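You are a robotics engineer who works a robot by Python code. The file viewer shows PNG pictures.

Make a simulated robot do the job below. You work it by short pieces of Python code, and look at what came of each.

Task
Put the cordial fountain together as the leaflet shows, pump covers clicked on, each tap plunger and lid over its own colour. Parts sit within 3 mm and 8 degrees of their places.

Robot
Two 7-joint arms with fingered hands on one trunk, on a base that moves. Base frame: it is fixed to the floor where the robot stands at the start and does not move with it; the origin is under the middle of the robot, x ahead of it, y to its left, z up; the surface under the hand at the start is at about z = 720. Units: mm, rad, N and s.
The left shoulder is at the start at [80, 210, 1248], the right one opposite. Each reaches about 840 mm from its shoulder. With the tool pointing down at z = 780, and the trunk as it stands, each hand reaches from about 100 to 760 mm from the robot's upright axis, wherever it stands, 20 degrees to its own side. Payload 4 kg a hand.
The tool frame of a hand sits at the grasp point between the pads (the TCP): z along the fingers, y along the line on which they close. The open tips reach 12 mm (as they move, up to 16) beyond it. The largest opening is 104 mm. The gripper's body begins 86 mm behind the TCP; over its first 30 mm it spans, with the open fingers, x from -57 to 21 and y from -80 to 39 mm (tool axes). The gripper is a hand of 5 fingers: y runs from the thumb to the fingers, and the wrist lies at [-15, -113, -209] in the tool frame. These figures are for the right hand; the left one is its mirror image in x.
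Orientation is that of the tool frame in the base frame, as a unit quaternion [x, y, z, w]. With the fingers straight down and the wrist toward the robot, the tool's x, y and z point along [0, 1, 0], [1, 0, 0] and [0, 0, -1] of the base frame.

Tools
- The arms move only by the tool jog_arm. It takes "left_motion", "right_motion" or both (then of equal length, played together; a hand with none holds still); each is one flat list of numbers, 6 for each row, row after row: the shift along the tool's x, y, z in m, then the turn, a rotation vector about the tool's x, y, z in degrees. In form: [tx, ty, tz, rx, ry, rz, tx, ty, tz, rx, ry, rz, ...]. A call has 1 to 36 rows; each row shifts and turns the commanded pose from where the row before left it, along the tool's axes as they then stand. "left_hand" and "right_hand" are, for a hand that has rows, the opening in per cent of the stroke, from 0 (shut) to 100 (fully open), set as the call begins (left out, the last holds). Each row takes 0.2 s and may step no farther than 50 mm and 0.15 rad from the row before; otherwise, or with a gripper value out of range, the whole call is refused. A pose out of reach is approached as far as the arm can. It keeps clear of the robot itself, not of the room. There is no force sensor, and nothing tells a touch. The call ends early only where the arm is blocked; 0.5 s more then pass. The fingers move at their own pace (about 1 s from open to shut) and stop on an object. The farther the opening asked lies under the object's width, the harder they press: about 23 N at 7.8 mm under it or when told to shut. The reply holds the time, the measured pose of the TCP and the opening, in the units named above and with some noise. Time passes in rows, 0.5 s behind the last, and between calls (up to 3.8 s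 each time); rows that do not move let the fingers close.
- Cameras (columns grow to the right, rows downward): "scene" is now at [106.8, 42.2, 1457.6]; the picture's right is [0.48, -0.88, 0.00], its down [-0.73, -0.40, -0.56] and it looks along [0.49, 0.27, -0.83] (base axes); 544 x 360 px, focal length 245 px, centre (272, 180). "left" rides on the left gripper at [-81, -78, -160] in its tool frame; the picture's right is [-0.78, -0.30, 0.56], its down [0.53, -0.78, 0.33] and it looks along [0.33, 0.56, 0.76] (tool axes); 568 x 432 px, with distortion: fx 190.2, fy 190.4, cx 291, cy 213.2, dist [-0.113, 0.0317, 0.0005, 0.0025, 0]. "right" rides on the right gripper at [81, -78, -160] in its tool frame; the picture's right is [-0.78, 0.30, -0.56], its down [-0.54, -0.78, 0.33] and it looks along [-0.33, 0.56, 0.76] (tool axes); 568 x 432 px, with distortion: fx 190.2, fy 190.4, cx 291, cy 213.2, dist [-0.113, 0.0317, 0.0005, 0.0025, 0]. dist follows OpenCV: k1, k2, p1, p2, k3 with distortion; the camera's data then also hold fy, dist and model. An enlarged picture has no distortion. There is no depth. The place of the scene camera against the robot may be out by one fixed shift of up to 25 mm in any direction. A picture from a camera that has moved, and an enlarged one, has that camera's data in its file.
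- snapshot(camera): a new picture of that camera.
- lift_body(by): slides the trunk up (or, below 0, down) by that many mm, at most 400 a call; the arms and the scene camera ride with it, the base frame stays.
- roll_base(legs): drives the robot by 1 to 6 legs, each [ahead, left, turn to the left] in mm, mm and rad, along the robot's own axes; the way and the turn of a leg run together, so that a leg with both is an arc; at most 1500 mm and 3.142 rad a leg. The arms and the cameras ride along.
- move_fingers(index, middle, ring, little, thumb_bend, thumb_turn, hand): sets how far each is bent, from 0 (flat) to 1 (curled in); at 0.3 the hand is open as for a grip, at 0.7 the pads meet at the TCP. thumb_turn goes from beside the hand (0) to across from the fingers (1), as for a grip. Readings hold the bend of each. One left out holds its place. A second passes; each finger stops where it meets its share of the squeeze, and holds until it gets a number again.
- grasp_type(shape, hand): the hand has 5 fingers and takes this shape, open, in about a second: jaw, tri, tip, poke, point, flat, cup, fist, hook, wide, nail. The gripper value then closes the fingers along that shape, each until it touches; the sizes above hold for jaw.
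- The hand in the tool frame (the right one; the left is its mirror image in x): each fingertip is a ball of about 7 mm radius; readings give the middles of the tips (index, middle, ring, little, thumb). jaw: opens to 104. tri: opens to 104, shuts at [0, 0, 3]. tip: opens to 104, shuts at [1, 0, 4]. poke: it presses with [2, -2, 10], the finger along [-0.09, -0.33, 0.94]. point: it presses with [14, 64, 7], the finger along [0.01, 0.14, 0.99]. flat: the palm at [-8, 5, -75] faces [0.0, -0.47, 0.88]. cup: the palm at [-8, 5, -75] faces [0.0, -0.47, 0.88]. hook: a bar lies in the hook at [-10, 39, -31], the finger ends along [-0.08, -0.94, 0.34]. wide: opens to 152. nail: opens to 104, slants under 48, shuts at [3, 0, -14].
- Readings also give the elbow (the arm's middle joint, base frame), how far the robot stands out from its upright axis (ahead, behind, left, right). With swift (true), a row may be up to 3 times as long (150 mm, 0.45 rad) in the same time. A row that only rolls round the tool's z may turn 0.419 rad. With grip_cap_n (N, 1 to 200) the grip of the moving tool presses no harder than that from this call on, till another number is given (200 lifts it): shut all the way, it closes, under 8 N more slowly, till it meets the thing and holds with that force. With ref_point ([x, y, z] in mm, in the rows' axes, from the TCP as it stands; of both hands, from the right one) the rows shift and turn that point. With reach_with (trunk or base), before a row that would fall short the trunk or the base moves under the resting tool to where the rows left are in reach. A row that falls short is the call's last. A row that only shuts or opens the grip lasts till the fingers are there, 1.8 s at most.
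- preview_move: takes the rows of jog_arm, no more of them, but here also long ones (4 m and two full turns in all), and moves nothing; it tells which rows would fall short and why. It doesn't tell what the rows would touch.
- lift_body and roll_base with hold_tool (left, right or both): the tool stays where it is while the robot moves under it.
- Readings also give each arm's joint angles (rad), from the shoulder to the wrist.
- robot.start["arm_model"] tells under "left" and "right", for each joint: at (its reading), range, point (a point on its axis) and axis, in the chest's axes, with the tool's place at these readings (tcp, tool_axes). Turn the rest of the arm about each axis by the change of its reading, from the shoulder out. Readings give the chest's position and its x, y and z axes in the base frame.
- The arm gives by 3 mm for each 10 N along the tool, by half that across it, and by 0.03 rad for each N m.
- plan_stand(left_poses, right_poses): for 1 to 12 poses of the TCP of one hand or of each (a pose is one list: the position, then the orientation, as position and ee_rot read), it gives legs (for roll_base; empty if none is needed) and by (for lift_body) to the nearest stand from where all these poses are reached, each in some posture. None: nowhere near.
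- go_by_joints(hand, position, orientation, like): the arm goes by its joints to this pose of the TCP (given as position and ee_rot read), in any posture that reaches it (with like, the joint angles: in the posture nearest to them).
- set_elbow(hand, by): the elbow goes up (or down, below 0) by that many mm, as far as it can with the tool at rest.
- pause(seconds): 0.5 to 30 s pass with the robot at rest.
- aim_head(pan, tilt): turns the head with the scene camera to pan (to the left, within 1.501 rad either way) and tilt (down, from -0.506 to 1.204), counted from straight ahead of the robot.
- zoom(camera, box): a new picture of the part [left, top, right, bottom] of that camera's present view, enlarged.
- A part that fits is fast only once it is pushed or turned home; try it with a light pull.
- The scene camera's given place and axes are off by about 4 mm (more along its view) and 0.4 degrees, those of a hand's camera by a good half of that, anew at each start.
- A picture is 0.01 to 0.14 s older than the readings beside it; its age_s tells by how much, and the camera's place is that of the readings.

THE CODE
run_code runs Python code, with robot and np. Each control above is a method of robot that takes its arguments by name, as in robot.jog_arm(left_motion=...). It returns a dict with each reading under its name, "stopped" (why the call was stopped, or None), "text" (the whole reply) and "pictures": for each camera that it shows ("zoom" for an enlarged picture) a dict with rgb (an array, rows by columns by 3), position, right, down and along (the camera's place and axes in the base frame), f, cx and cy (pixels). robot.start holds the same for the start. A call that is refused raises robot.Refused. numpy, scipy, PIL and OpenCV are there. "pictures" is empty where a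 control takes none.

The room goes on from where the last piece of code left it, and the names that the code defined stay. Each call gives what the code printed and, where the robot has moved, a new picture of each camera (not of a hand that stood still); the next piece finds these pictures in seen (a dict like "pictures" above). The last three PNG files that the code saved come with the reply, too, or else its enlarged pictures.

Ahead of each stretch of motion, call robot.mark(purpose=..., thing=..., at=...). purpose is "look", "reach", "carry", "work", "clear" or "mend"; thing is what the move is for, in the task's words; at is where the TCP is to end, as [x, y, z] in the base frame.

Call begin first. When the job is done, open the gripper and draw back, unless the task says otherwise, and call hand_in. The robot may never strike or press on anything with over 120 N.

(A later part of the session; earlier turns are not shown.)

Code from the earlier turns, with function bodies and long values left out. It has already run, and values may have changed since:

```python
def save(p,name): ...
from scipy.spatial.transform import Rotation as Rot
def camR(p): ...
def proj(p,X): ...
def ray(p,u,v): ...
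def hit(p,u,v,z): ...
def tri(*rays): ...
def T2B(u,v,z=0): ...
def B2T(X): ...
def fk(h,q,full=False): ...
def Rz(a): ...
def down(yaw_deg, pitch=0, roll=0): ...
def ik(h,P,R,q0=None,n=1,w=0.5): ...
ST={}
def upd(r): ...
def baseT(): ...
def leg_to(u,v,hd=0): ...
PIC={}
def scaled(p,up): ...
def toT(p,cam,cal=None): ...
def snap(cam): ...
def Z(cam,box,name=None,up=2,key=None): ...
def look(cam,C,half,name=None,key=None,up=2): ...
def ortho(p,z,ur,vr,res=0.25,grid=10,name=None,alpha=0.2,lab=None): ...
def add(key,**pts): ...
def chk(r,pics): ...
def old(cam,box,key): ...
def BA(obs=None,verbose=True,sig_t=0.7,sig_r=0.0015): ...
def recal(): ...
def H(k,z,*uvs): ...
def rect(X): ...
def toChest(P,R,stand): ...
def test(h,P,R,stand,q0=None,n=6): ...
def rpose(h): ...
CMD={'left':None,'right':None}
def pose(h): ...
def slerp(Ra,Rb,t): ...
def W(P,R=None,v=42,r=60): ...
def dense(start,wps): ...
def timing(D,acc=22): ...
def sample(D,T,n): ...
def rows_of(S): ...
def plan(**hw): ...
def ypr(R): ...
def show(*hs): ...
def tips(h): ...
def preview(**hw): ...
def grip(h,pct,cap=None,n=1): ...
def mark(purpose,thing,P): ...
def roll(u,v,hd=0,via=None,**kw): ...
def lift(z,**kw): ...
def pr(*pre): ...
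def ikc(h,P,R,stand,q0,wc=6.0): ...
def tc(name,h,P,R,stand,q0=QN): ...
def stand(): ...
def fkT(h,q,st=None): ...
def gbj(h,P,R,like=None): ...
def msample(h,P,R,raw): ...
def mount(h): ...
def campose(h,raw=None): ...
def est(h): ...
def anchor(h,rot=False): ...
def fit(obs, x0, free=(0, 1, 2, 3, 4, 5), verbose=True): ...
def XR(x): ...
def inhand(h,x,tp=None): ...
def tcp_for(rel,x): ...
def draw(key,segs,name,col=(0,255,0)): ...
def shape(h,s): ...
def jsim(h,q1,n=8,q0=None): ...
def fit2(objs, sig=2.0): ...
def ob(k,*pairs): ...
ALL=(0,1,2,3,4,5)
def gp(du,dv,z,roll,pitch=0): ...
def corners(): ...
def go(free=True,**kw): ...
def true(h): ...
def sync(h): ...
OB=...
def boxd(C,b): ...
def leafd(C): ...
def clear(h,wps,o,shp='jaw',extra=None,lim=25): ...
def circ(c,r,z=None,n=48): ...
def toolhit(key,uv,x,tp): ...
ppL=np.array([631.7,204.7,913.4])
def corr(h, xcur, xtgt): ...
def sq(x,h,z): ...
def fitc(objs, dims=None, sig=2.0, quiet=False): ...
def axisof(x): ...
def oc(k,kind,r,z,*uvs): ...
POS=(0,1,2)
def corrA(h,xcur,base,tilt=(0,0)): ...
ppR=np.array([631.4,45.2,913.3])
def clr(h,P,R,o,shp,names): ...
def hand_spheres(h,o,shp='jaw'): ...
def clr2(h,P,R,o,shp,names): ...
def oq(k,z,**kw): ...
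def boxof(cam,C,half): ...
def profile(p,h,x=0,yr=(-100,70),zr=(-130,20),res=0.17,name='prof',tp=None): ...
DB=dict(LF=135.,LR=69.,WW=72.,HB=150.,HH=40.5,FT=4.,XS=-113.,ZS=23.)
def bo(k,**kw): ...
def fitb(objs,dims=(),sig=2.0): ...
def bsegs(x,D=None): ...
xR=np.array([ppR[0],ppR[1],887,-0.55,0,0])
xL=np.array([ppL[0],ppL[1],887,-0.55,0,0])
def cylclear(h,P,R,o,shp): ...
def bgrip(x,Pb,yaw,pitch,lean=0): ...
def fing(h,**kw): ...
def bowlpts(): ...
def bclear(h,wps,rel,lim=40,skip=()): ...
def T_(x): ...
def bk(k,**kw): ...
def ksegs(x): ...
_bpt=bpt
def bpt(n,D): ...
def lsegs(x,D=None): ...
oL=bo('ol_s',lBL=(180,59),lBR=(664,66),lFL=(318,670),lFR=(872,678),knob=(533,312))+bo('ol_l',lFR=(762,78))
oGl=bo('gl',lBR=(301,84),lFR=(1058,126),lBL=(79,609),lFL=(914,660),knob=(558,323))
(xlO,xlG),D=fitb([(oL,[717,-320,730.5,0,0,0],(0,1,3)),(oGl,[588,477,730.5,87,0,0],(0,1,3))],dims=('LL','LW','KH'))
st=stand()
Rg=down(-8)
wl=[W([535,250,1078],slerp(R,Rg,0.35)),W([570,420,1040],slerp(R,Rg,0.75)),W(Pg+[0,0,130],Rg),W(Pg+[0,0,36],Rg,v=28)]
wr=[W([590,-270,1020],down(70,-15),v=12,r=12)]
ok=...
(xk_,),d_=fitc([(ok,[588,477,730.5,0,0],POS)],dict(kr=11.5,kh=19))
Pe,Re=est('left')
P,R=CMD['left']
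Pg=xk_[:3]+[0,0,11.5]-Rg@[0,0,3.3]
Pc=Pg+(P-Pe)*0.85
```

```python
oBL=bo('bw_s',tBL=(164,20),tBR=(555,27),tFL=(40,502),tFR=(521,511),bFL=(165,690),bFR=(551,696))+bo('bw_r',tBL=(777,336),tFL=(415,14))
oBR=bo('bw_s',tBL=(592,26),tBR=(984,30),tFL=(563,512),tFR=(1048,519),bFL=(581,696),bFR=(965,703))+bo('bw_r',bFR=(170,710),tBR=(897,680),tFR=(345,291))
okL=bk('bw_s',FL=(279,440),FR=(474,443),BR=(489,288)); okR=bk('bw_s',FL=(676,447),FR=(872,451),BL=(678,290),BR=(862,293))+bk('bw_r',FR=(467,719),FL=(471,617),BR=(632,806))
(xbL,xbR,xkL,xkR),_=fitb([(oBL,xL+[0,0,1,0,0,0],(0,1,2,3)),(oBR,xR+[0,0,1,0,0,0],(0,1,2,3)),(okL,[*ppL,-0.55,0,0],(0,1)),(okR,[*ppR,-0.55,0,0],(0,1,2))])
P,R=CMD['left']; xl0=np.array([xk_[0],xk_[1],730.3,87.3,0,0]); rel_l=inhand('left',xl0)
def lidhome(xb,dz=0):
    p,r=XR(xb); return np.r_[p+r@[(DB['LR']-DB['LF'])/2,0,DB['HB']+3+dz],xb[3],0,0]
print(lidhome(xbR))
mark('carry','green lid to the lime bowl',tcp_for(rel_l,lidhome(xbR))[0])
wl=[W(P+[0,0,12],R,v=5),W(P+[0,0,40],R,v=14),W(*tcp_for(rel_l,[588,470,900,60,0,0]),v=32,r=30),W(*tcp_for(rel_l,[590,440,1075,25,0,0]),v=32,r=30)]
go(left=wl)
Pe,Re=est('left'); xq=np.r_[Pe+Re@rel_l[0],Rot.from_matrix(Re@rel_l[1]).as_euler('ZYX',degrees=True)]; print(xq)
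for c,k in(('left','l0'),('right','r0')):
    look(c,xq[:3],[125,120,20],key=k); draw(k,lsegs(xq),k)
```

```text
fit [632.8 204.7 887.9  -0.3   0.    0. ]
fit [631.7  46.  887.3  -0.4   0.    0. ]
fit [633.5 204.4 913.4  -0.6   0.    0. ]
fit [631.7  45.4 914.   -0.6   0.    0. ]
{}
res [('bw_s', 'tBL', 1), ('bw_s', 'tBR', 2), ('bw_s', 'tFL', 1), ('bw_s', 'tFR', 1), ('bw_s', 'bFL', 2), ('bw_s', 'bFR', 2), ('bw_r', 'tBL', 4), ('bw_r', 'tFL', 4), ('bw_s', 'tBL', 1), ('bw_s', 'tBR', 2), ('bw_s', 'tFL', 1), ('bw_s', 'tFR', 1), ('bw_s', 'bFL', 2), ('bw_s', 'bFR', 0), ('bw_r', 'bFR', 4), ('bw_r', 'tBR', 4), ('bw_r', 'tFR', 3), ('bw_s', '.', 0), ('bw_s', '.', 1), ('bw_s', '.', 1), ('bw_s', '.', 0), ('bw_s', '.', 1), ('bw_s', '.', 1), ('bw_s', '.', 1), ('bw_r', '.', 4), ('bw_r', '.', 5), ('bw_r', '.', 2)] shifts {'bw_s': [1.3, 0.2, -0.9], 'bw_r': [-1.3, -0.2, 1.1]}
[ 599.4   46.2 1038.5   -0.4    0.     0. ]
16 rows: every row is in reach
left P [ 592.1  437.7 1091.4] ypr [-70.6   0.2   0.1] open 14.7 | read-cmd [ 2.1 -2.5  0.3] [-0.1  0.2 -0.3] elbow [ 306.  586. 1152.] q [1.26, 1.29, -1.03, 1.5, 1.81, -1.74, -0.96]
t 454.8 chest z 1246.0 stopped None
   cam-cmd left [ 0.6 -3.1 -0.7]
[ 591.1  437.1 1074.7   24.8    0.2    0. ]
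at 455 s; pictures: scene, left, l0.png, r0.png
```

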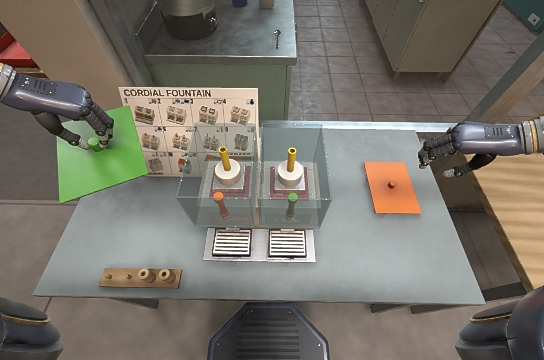

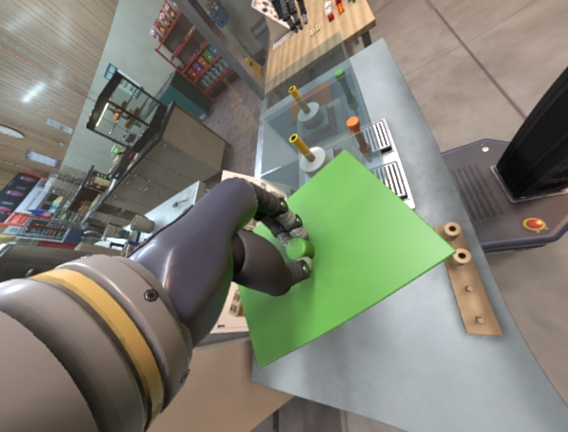

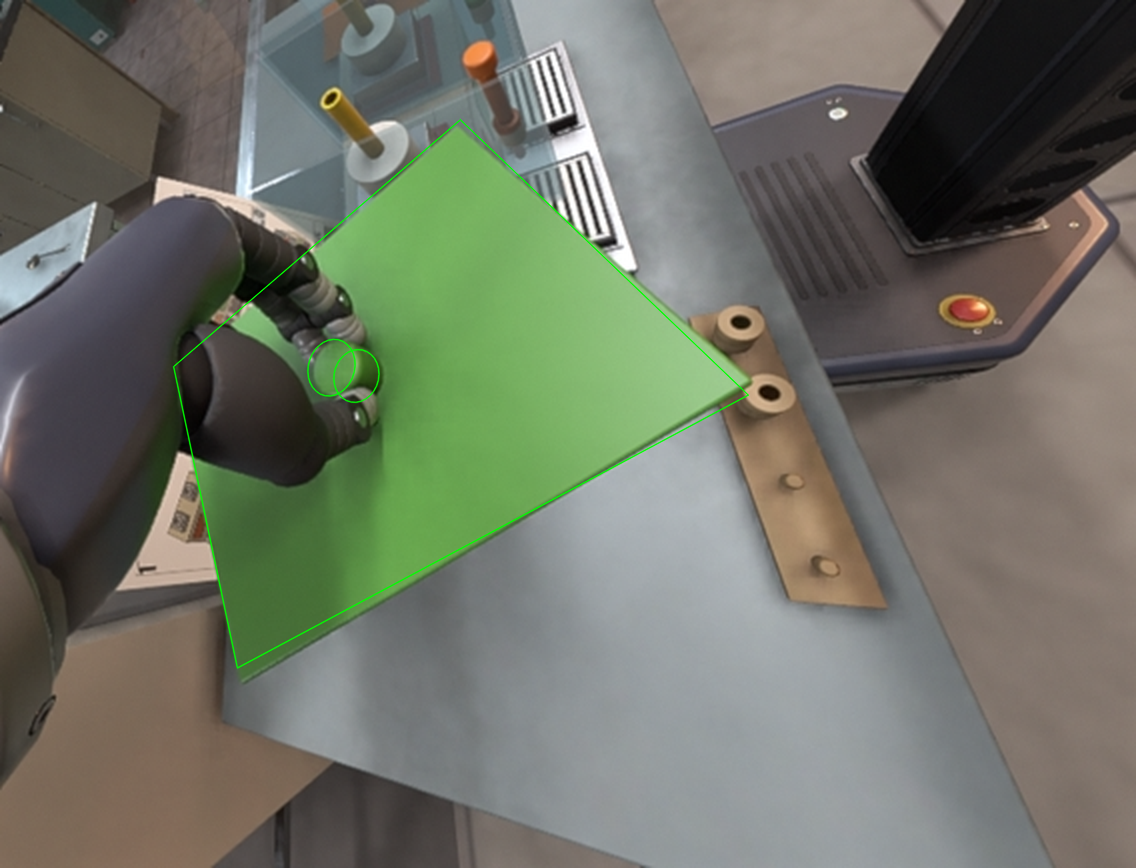

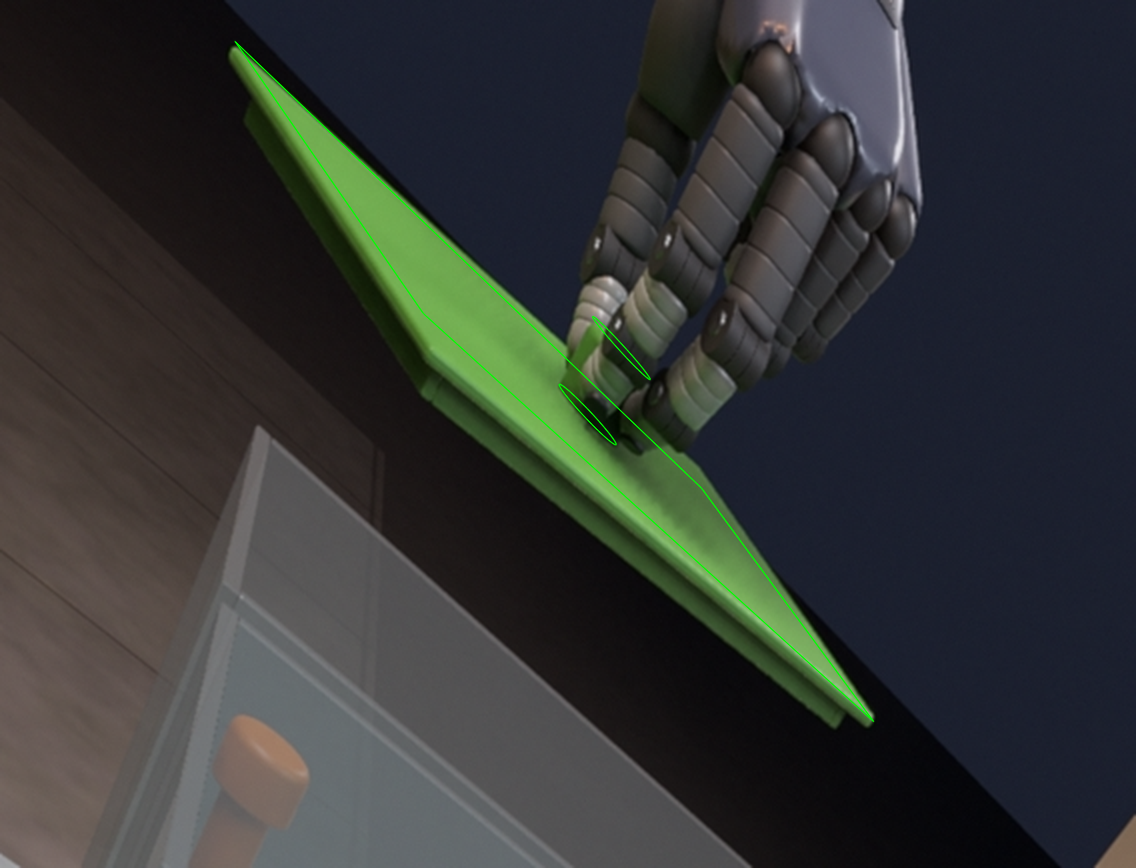

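```python
look('scene',xq[:3],[125,120,20],'s0')
ol=bo('l0',lFR=(460,124),lFL=(752,382),lBL=(241,680))+bo('r0',lFL=(232,47),lFR=(430,350),lBR=(874,718),lBL=(700,467))
(xl,),_=fitb([(ol,xq,ALL)]); draw('s0',lsegs(xl),'s0')
# skirt corners, seen from the right camera, in the lid's frame at the skirt's bottom
p,r=XR(xl)
for uv in[(246,122),(430,401),(836,728)]:
    o,d=ray(PIC['r0'],*uv); o=(o-p)@r; d=d@r
    print([ (z,(o+d*(z-o[2])/d[2])[:2].round(1).tolist()) for z in(-11,-12,-13)])
```

```text
fit [ 590.6  437.6 1074.    26.7   -1.3    1.5]
{}
res [('l0', 'lFR', 2), ('l0', 'lFL', 2), ('l0', 'lBL', 1), ('r0', 'lFL', 0), ('r0', 'lFR', 1), ('r0', 'lBR', 0), ('r0', 'lBL', 1)] shifts {'l0': [1.1, 0.2, 0.3], 'r0': [-1.1, -0.2, -0.3]}
[(-11, [-96.3, 66.9]), (-12, [-93.2, 73.0]), (-13, [-90.1, 79.2])]
[(-11, [-92.7, -68.1]), (-12, [-89.6, -63.0]), (-13, [-86.5, -58.0])]
[(-11, [95.9, -71.2]), (-12, [100.6, -66.2]), (-13, [105.4, -61.2])]
at 455 s; pictures: s0.png
```

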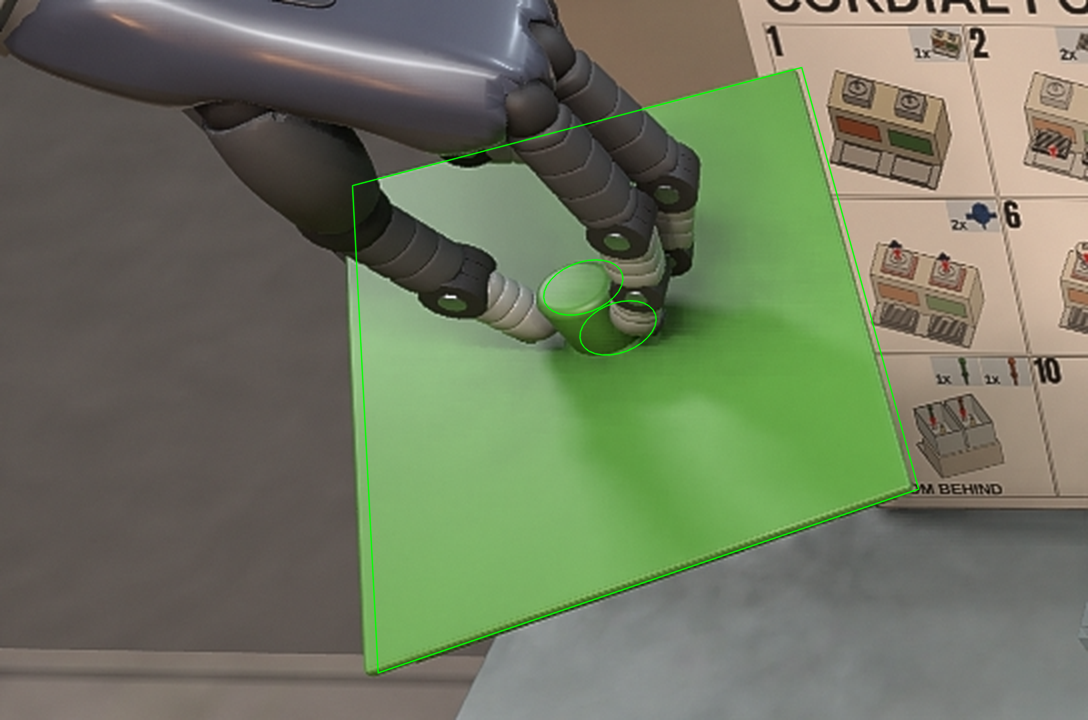

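```python
rel_l=inhand('left',xl); hR=lidhome(xbR)
wl=[W(*tcp_for(rel_l,[595,260,1082,10,0,0]),v=36,r=30),W(*tcp_for(rel_l,hR+[0,25,36,0,0,0]),v=36,r=30),W(*tcp_for(rel_l,hR+[0,0,26,0,0,0]),v=14),W(*tcp_for(rel_l,hR+[0,0,16,0,0,0]),v=5)]
print(wl[-1]['P'],ypr(wl[-1]['R']))
go(left=wl)
C=hR[:3]+[0,0,-5]
look('right',C,[108,78,25],'r0'); look('scene',C,[112,82,25],'s0'); look('left',C,[108,78,25],'l0')
```

```text
[ 600.2   46.1 1071.3] [-97.8  -1.4  -1. ]
15 rows: every row is in reach
left P [ 602.1   45.7 1072.9] ypr [-97.7  -1.3  -0.9] open 15.1 | read-cmd [ 1.9 -0.3  1.6] [ 0.1 -0.1  0.1] elbow [ 510.  418. 1179.] q [0.3, 1.37, -1.21, 1.44, 1.72, -1.36, -0.62]
t 458.7 chest z 1245.7 stopped None
   cam-cmd left [ 1.5 -1.6  2.3]
at 459 s; pictures: scene, left, r0.png, s0.png, l0.png
```

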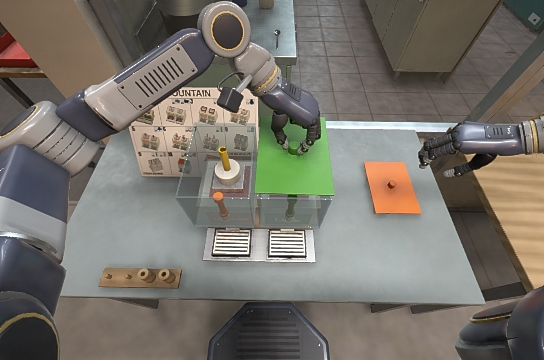

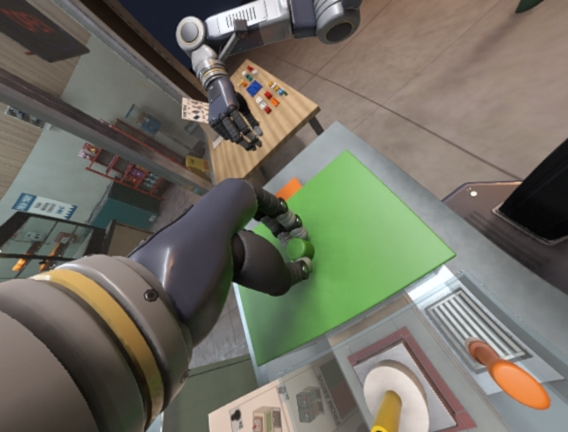

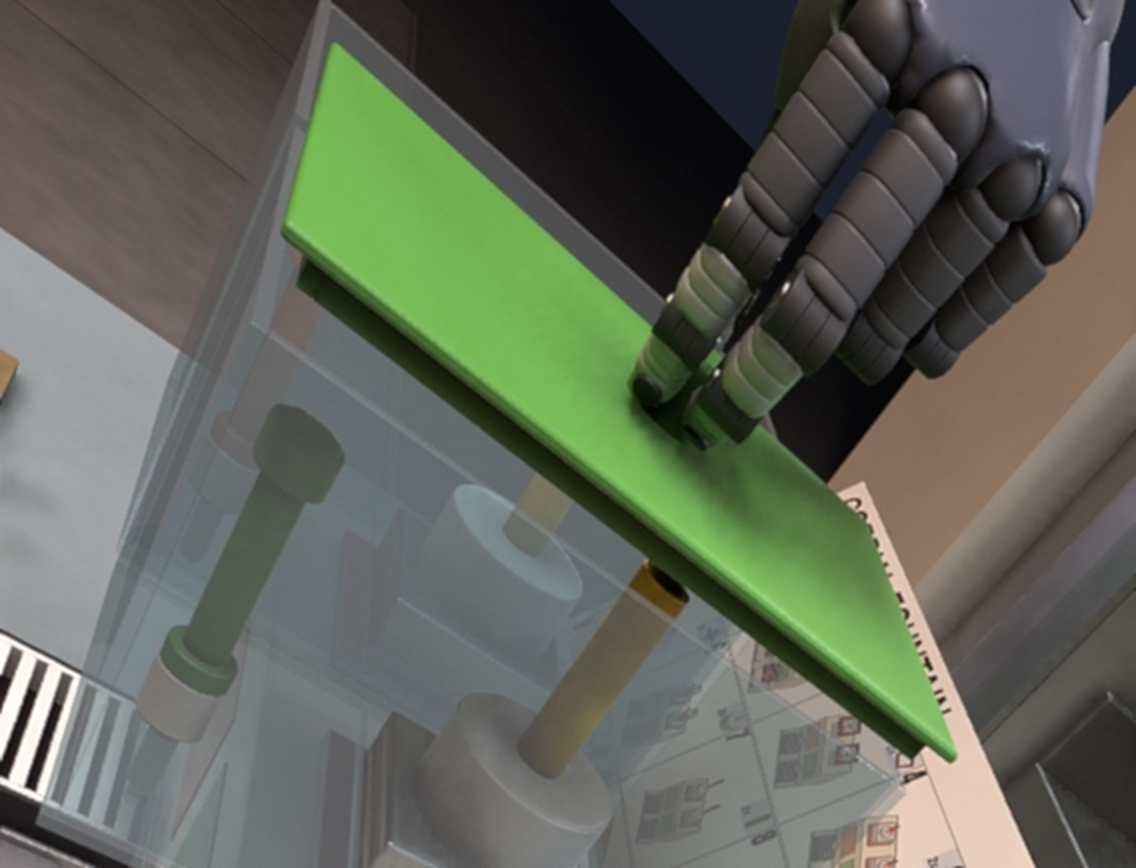

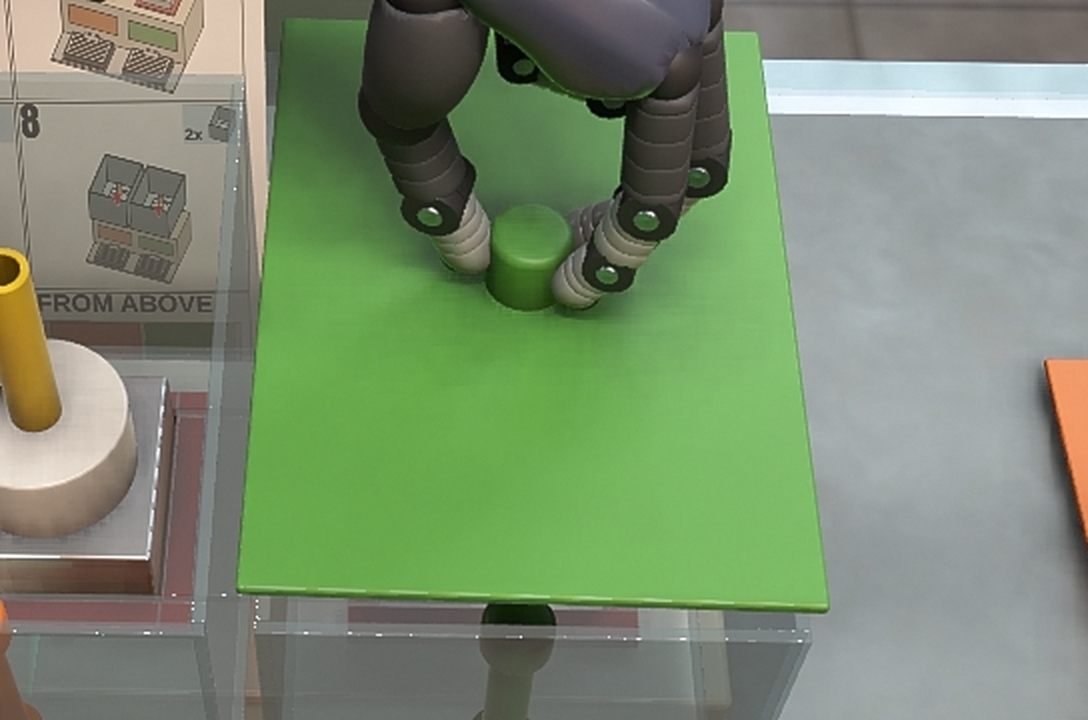

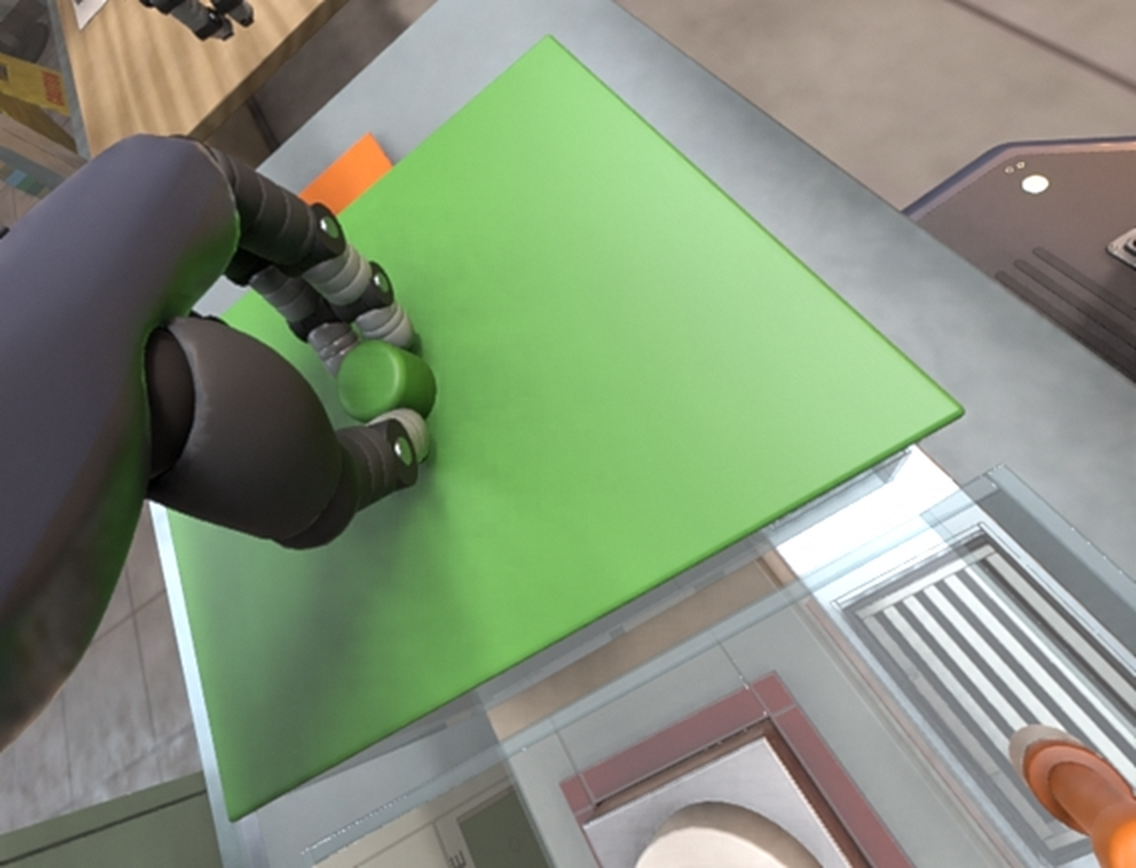

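```python
import inspect
print(DB, xbR, hR)
ob_l = bo('r0',lFL=(335,44),lFR=(283,229),lBR=(956,753),lBL=(861,517))+bo('s0',lBL=(284,18),lBR=(757,33),lFL=(237,588),lFR=(829,607))+bo('l0',lFR=(549,35),lFL=(964,409),lBL=(231,820))
ob_b = bo('r0',tFR=(252,325),tBR=(901,793),bFR=(38,822))+bo('s0',tFL=(254,633),tFR=(812,643))+bo('l0',tFL=(914,446))
x0=hR.copy(); x0[2]+=17
xs,D=fitb([(ob_l,x0,range(6)),(ob_b,xbR,(0,1,2))])
for k in('r0','s0','l0'):
    draw(k,lsegs(xs[0])+bsegs(xs[1]),'d_'+k)
```

```text
{'LF': 134.55833228406314, 'LR': 69.92969204052122, 'WW': 72.79286208516571, 'HB': 148.26621439332808, 'HH': 40.734570718642736, 'FT': 4.0, 'XS': -107.99048820182345, 'ZS': 24.00505967966311, 'LL': 104.25168594200574, 'LW': 74.42669834000696, 'KH': 19.852538984775194} [631.7  46.  887.3  -0.4   0.    0. ] [ 599.4   46.2 1038.5   -0.4    0.     0. ]
fit [ 601.8   46.1 1055.9   -1.1    0.4    0.7]
fit [634.8  46.8 885.4  -0.4   0.    0. ]
{}
res [('r0', 'lFL', 7), ('r0', 'lFR', 6), ('r0', 'lBR', 4), ('r0', 'lBL', 2), ('s0', 'lBL', 0), ('s0', 'lBR', 1), ('s0', 'lFL', 5), ('s0', 'lFR', 4), ('l0', 'lFR', 8), ('l0', 'lFL', 10), ('l0', 'lBL', 4), ('r0', 'tFR', 9), ('r0', 'tBR', 2), ('r0', 'bFR', 5), ('s0', 'tFL', 3), ('s0', 'tFR', 6), ('l0', 'tFL', 19)] shifts {'r0': [-0.3, -1.1, 0.3], 's0': [1.5, 0.3, -1.0], 'l0': [-1.2, 0.7, 0.7]}
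at 459 s; pictures: d_r0.png, d_s0.png, d_l0.png
```

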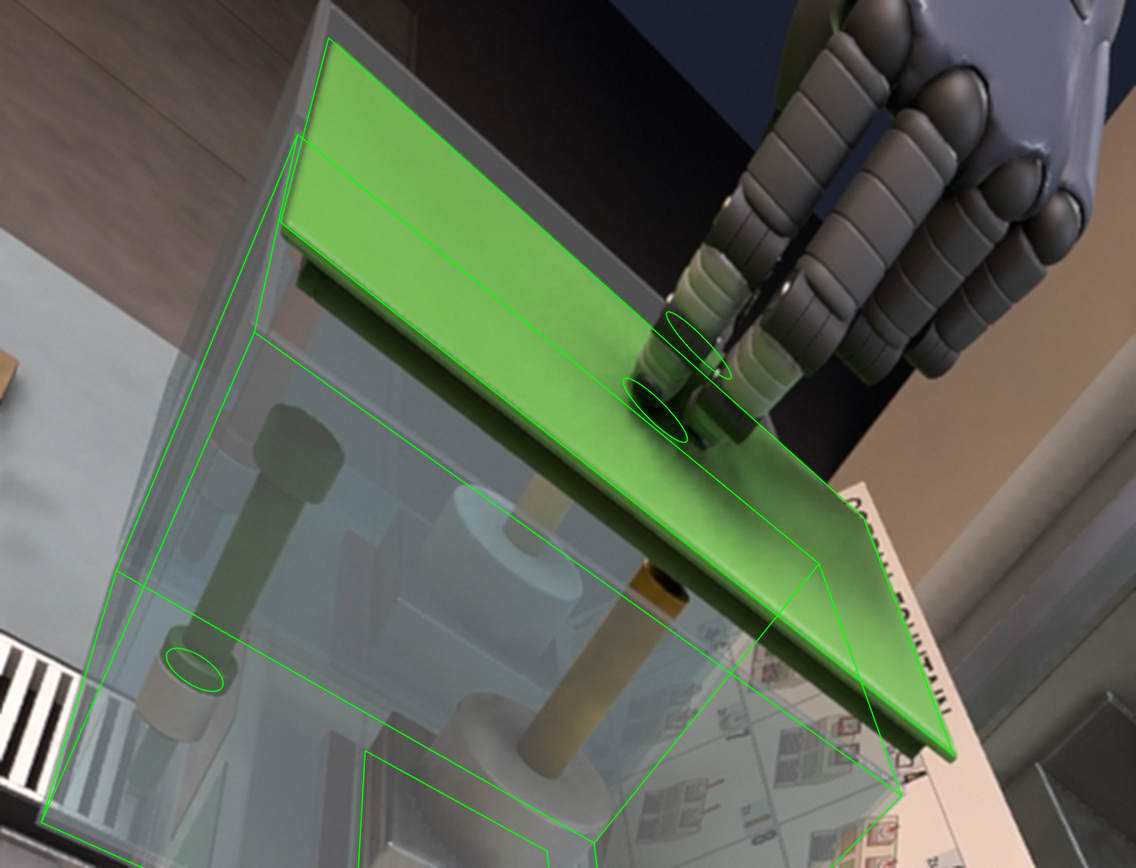

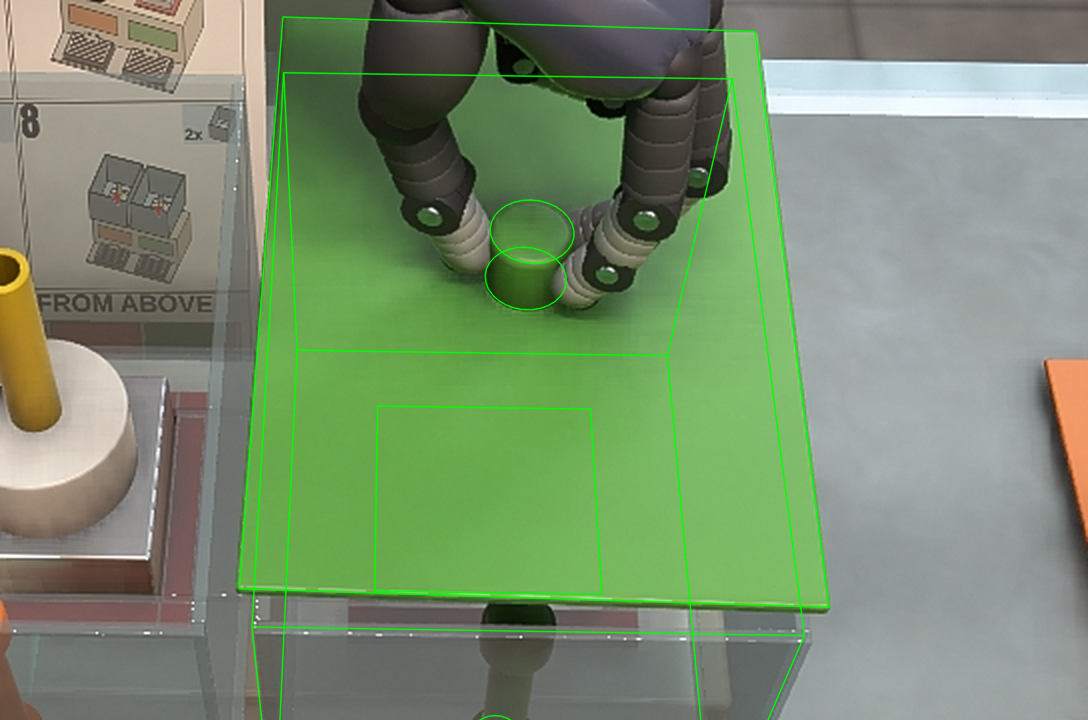

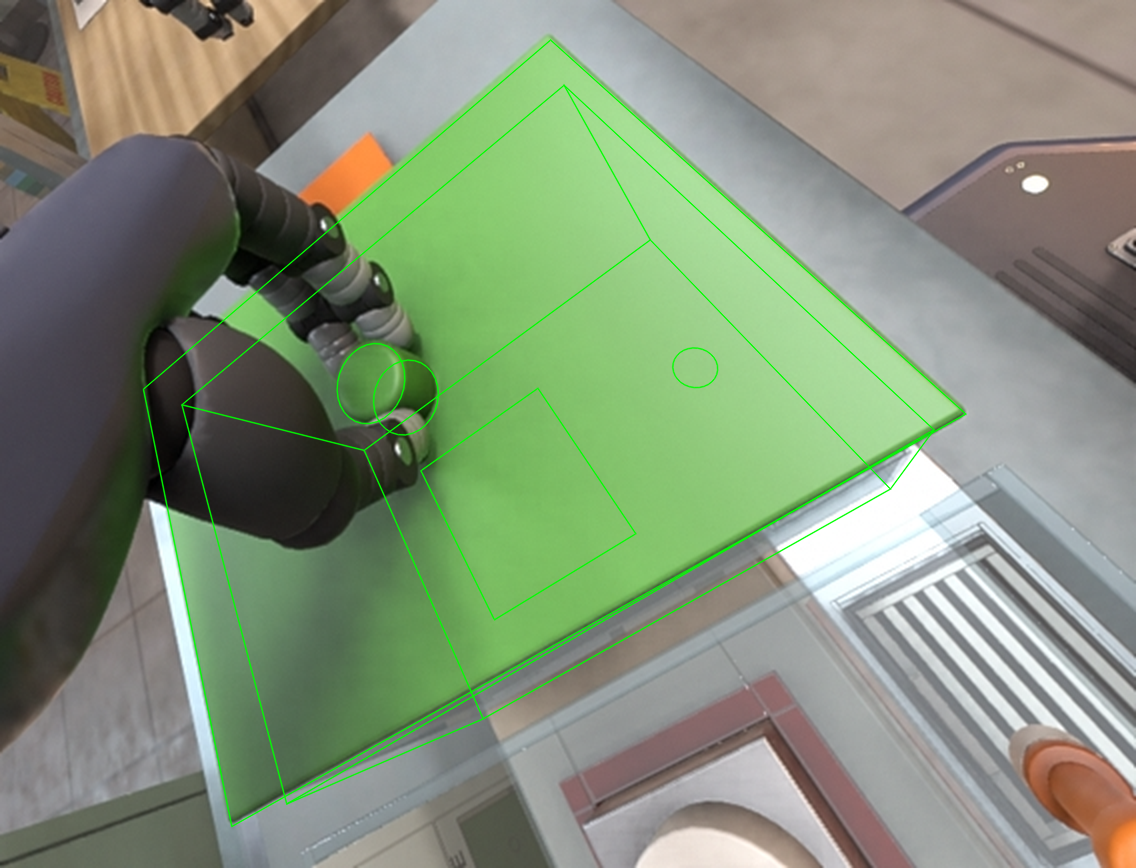

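```python
ob_b = bo('r0',tFR=(252,325),tBR=(901,793),bFR=(38,822))+bo('s0',tFL=(254,633),tFR=(812,643))
xs,D=fitb([(ob_l,x0,range(6)),(ob_b,xbR,(0,1,2,3))])
print(lidhome(xs[1]), xs[0]-lidhome(xs[1]))
look('right',hR+0*hR if False else hR[:3]+[-95,-70,0],28,'zrf',key='zrf')
look('right',hR[:3]+[95,-70,0],28,'zrb',key='zrb')
look('scene',hR[:3]+[-100,0,0],[15,90,25],'zsf',key='zsf')
```

```text
fit [ 601.9   46.2 1055.9   -1.2    0.3    0.6]
fit [632.7  45.5 886.5  -0.4   0.    0. ]
{}
res [('r0', 'lFL', 3), ('r0', 'lFR', 3), ('r0', 'lBR', 3), ('r0', 'lBL', 5), ('s0', 'lBL', 1), ('s0', 'lBR', 2), ('s0', 'lFL', 2), ('s0', 'lFR', 2), ('l0', 'lFR', 2), ('l0', 'lFL', 1), ('l0', 'lBL', 1), ('r0', 'tFR', 2), ('r0', 'tBR', 0), ('r0', 'bFR', 3), ('s0', 'tFL', 2), ('s0', 'tFR', 1)] shifts {'r0': [-1.1, -1.2, 0.6], 's0': [0.4, -0.0, -0.1], 'l0': [0.7, 1.2, -0.5]}
[ 600.4   45.8 1037.8   -0.4    0.     0. ] [ 1.5  0.4 18.1 -0.7  0.3  0.6]
at 459 s; pictures: zrf.png, zrb.png, zsf.png
```

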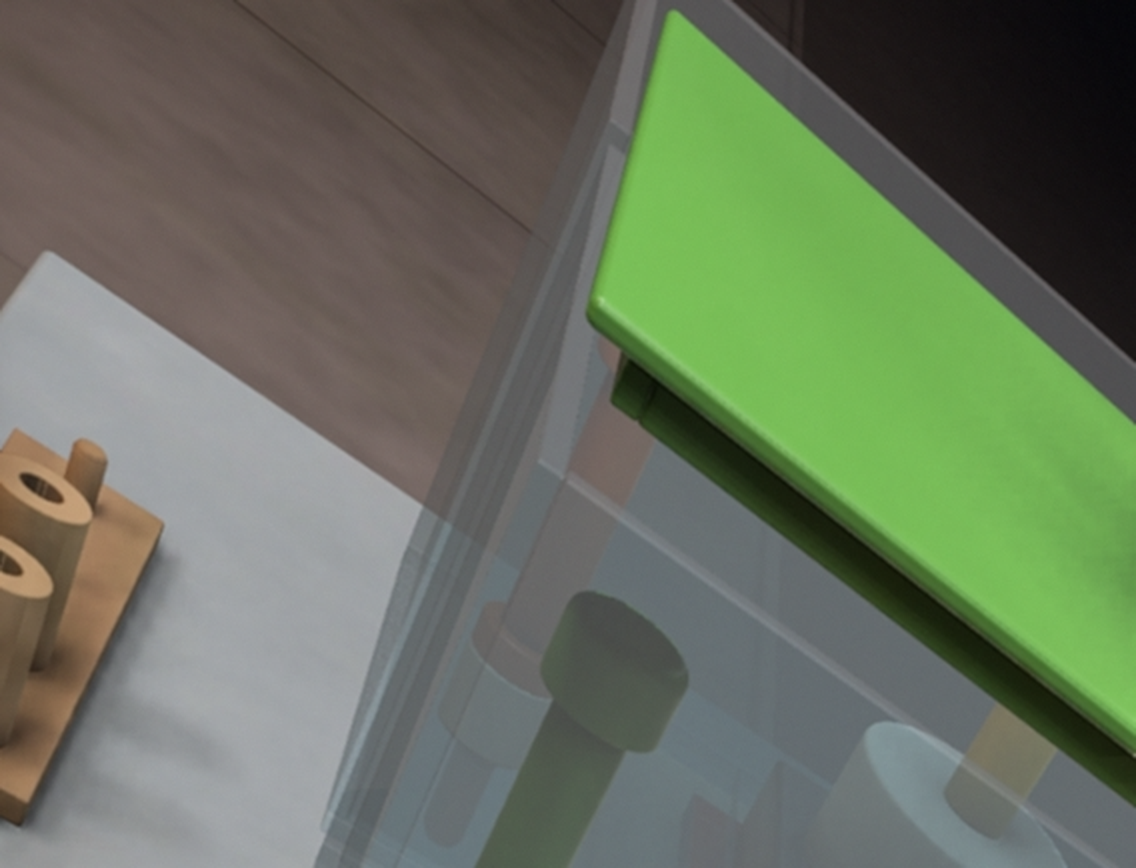

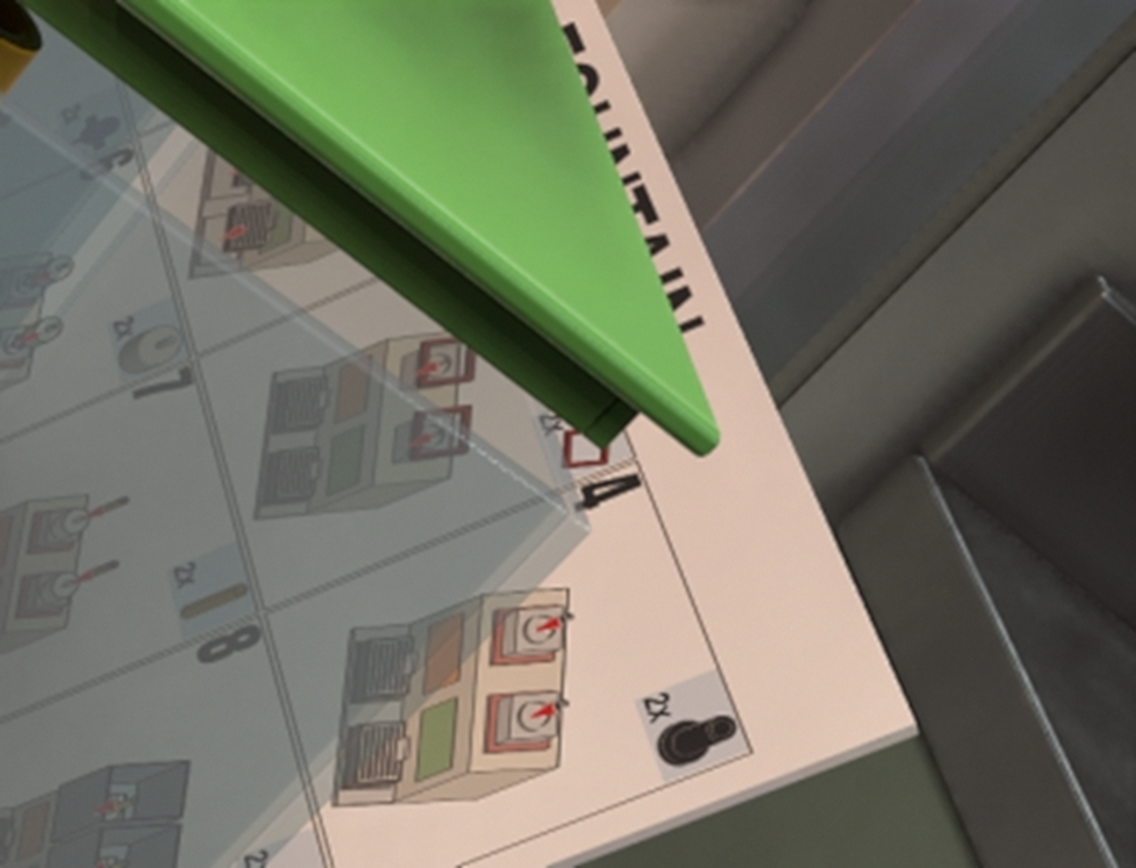

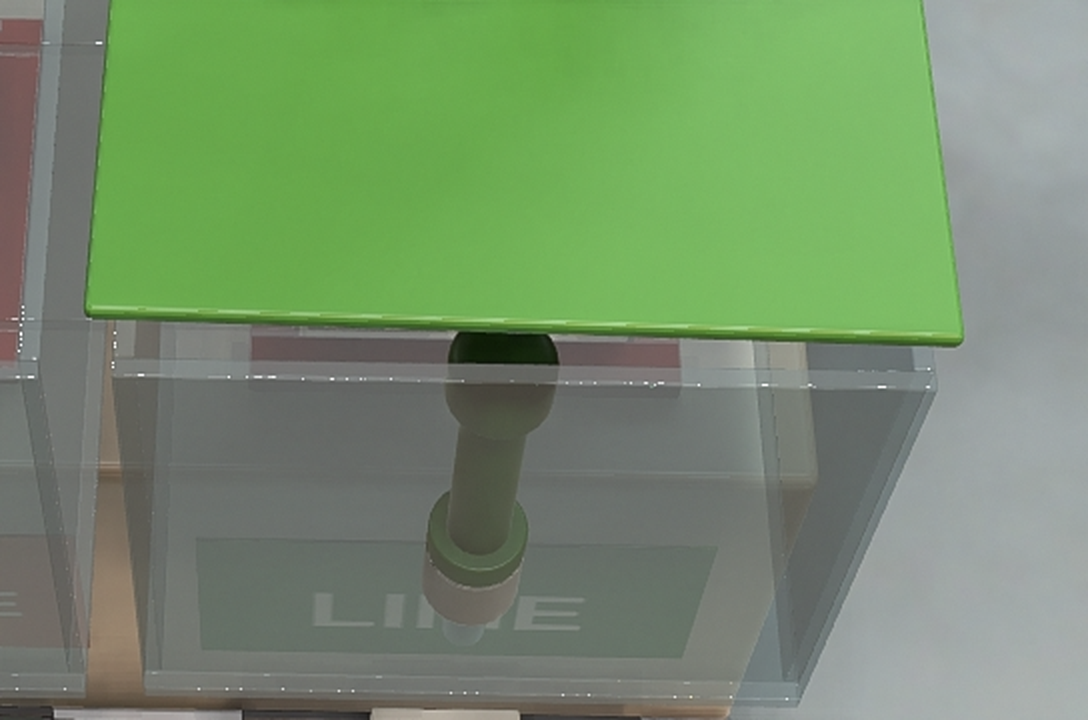

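```python
xl=xs[0].copy(); hR2=lidhome(xs[1])
t1=hR2.copy(); t1[2]+=10
P1,R1=corr('left',xl,t1)
print(P1,ypr(R1)); show('left')
mark('carry','green lid',P1-[0,0,10])
go(left=[W(P1,R1,v=6,r=10),W(P1-[0,0,5],R1,v=2.5,r=10)],free=False)
show('left')
look('right',hR[:3]+[0,-50,0],[105,30,30],'r1',key='r1')
look('scene',hR[:3]+[-100,0,0],[15,90,25],'s1',key='s1')
```

```text
[ 598.6   45.8 1063.2] [-97.1  -2.   -0.5]
left P [ 602.1   45.7 1072.9] ypr [-97.7  -1.3  -0.9] open 15.1 | read-cmd [ 1.9 -0.3  1.6] [ 0.1 -0.1  0.1] elbow [ 510.  418. 1179.] q [0.3, 1.37, -1.21, 1.44, 1.72, -1.36, -0.62]
t 458.7 chest z 1245.7 stopped None
4 rows: every row is in reach
left P [ 599.4   45.7 1060.8] ypr [-97.2  -1.7  -0.8] open 15.1 | read-cmd [ 0.8 -0.2  2.6] [ 0.3  0.3 -0.1] elbow [ 505.  422. 1167.] q [0.32, 1.34, -1.23, 1.47, 1.7, -1.33, -0.62]
t 459.8 chest z 1245.7 stopped None
   cam-cmd left [ 0.1 -0.2  3.4]
left P [ 599.4   45.7 1060.8] ypr [-97.2  -1.7  -0.8] open 15.1 | read-cmd [ 0.8 -0.2  2.6] [ 0.3  0.3 -0.1] elbow [ 505.  422. 1167.] q [0.32, 1.34, -1.23, 1.47, 1.7, -1.33, -0.62]
t 459.8 chest z 1245.7 stopped None
at 460 s; pictures: scene, left, r1.png, s1.png
```

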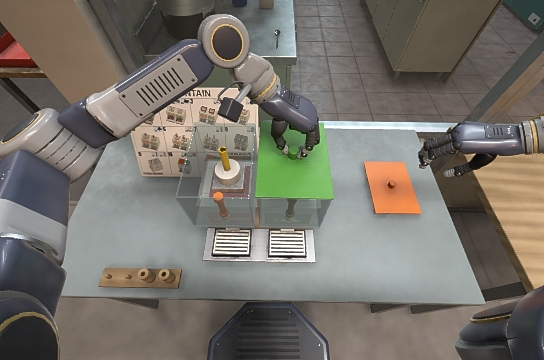

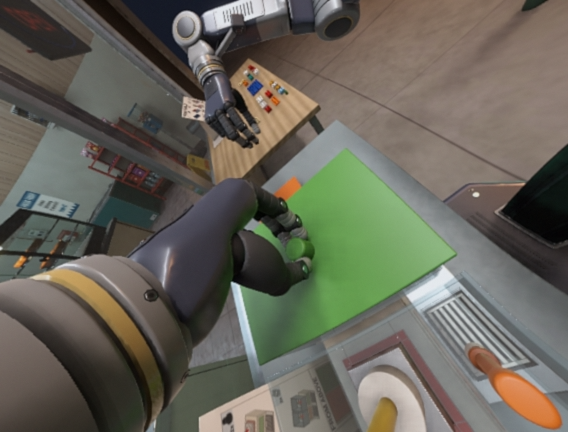

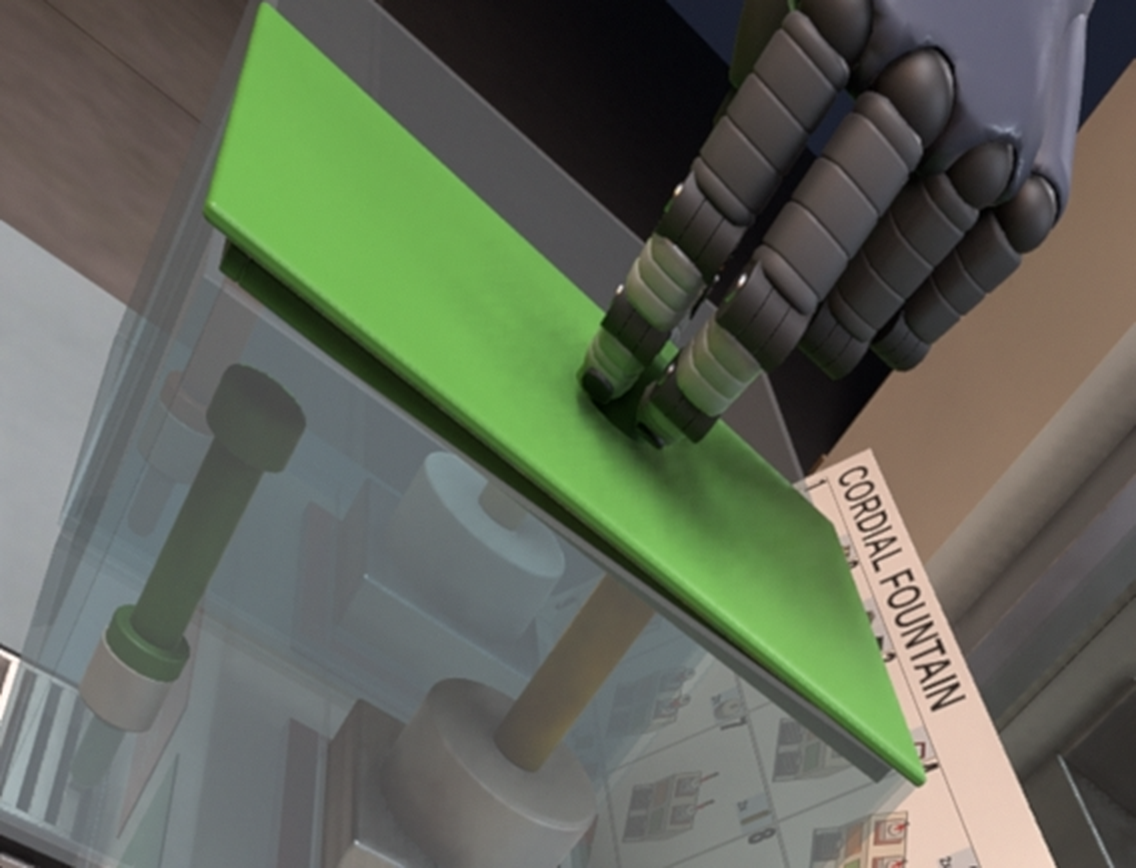

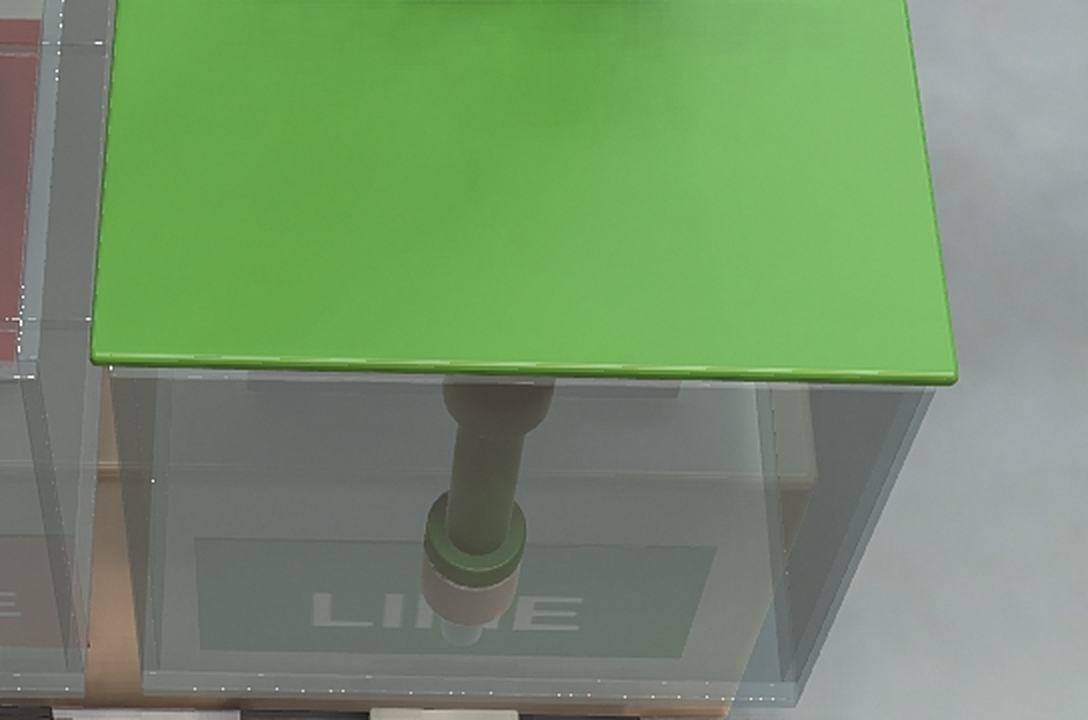

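```python
look('right',hR[:3]+[-98,-70,0],14,'zrf',key='zrf')
look('right',hR[:3]+[98,-70,0],14,'zrb',key='zrb')
look('left',hR[:3]+[0,0,0],[105,75,10],'l1',key='l1')
```

```text
at 460 s; pictures: zrf.png, zrb.png, l1.png
```

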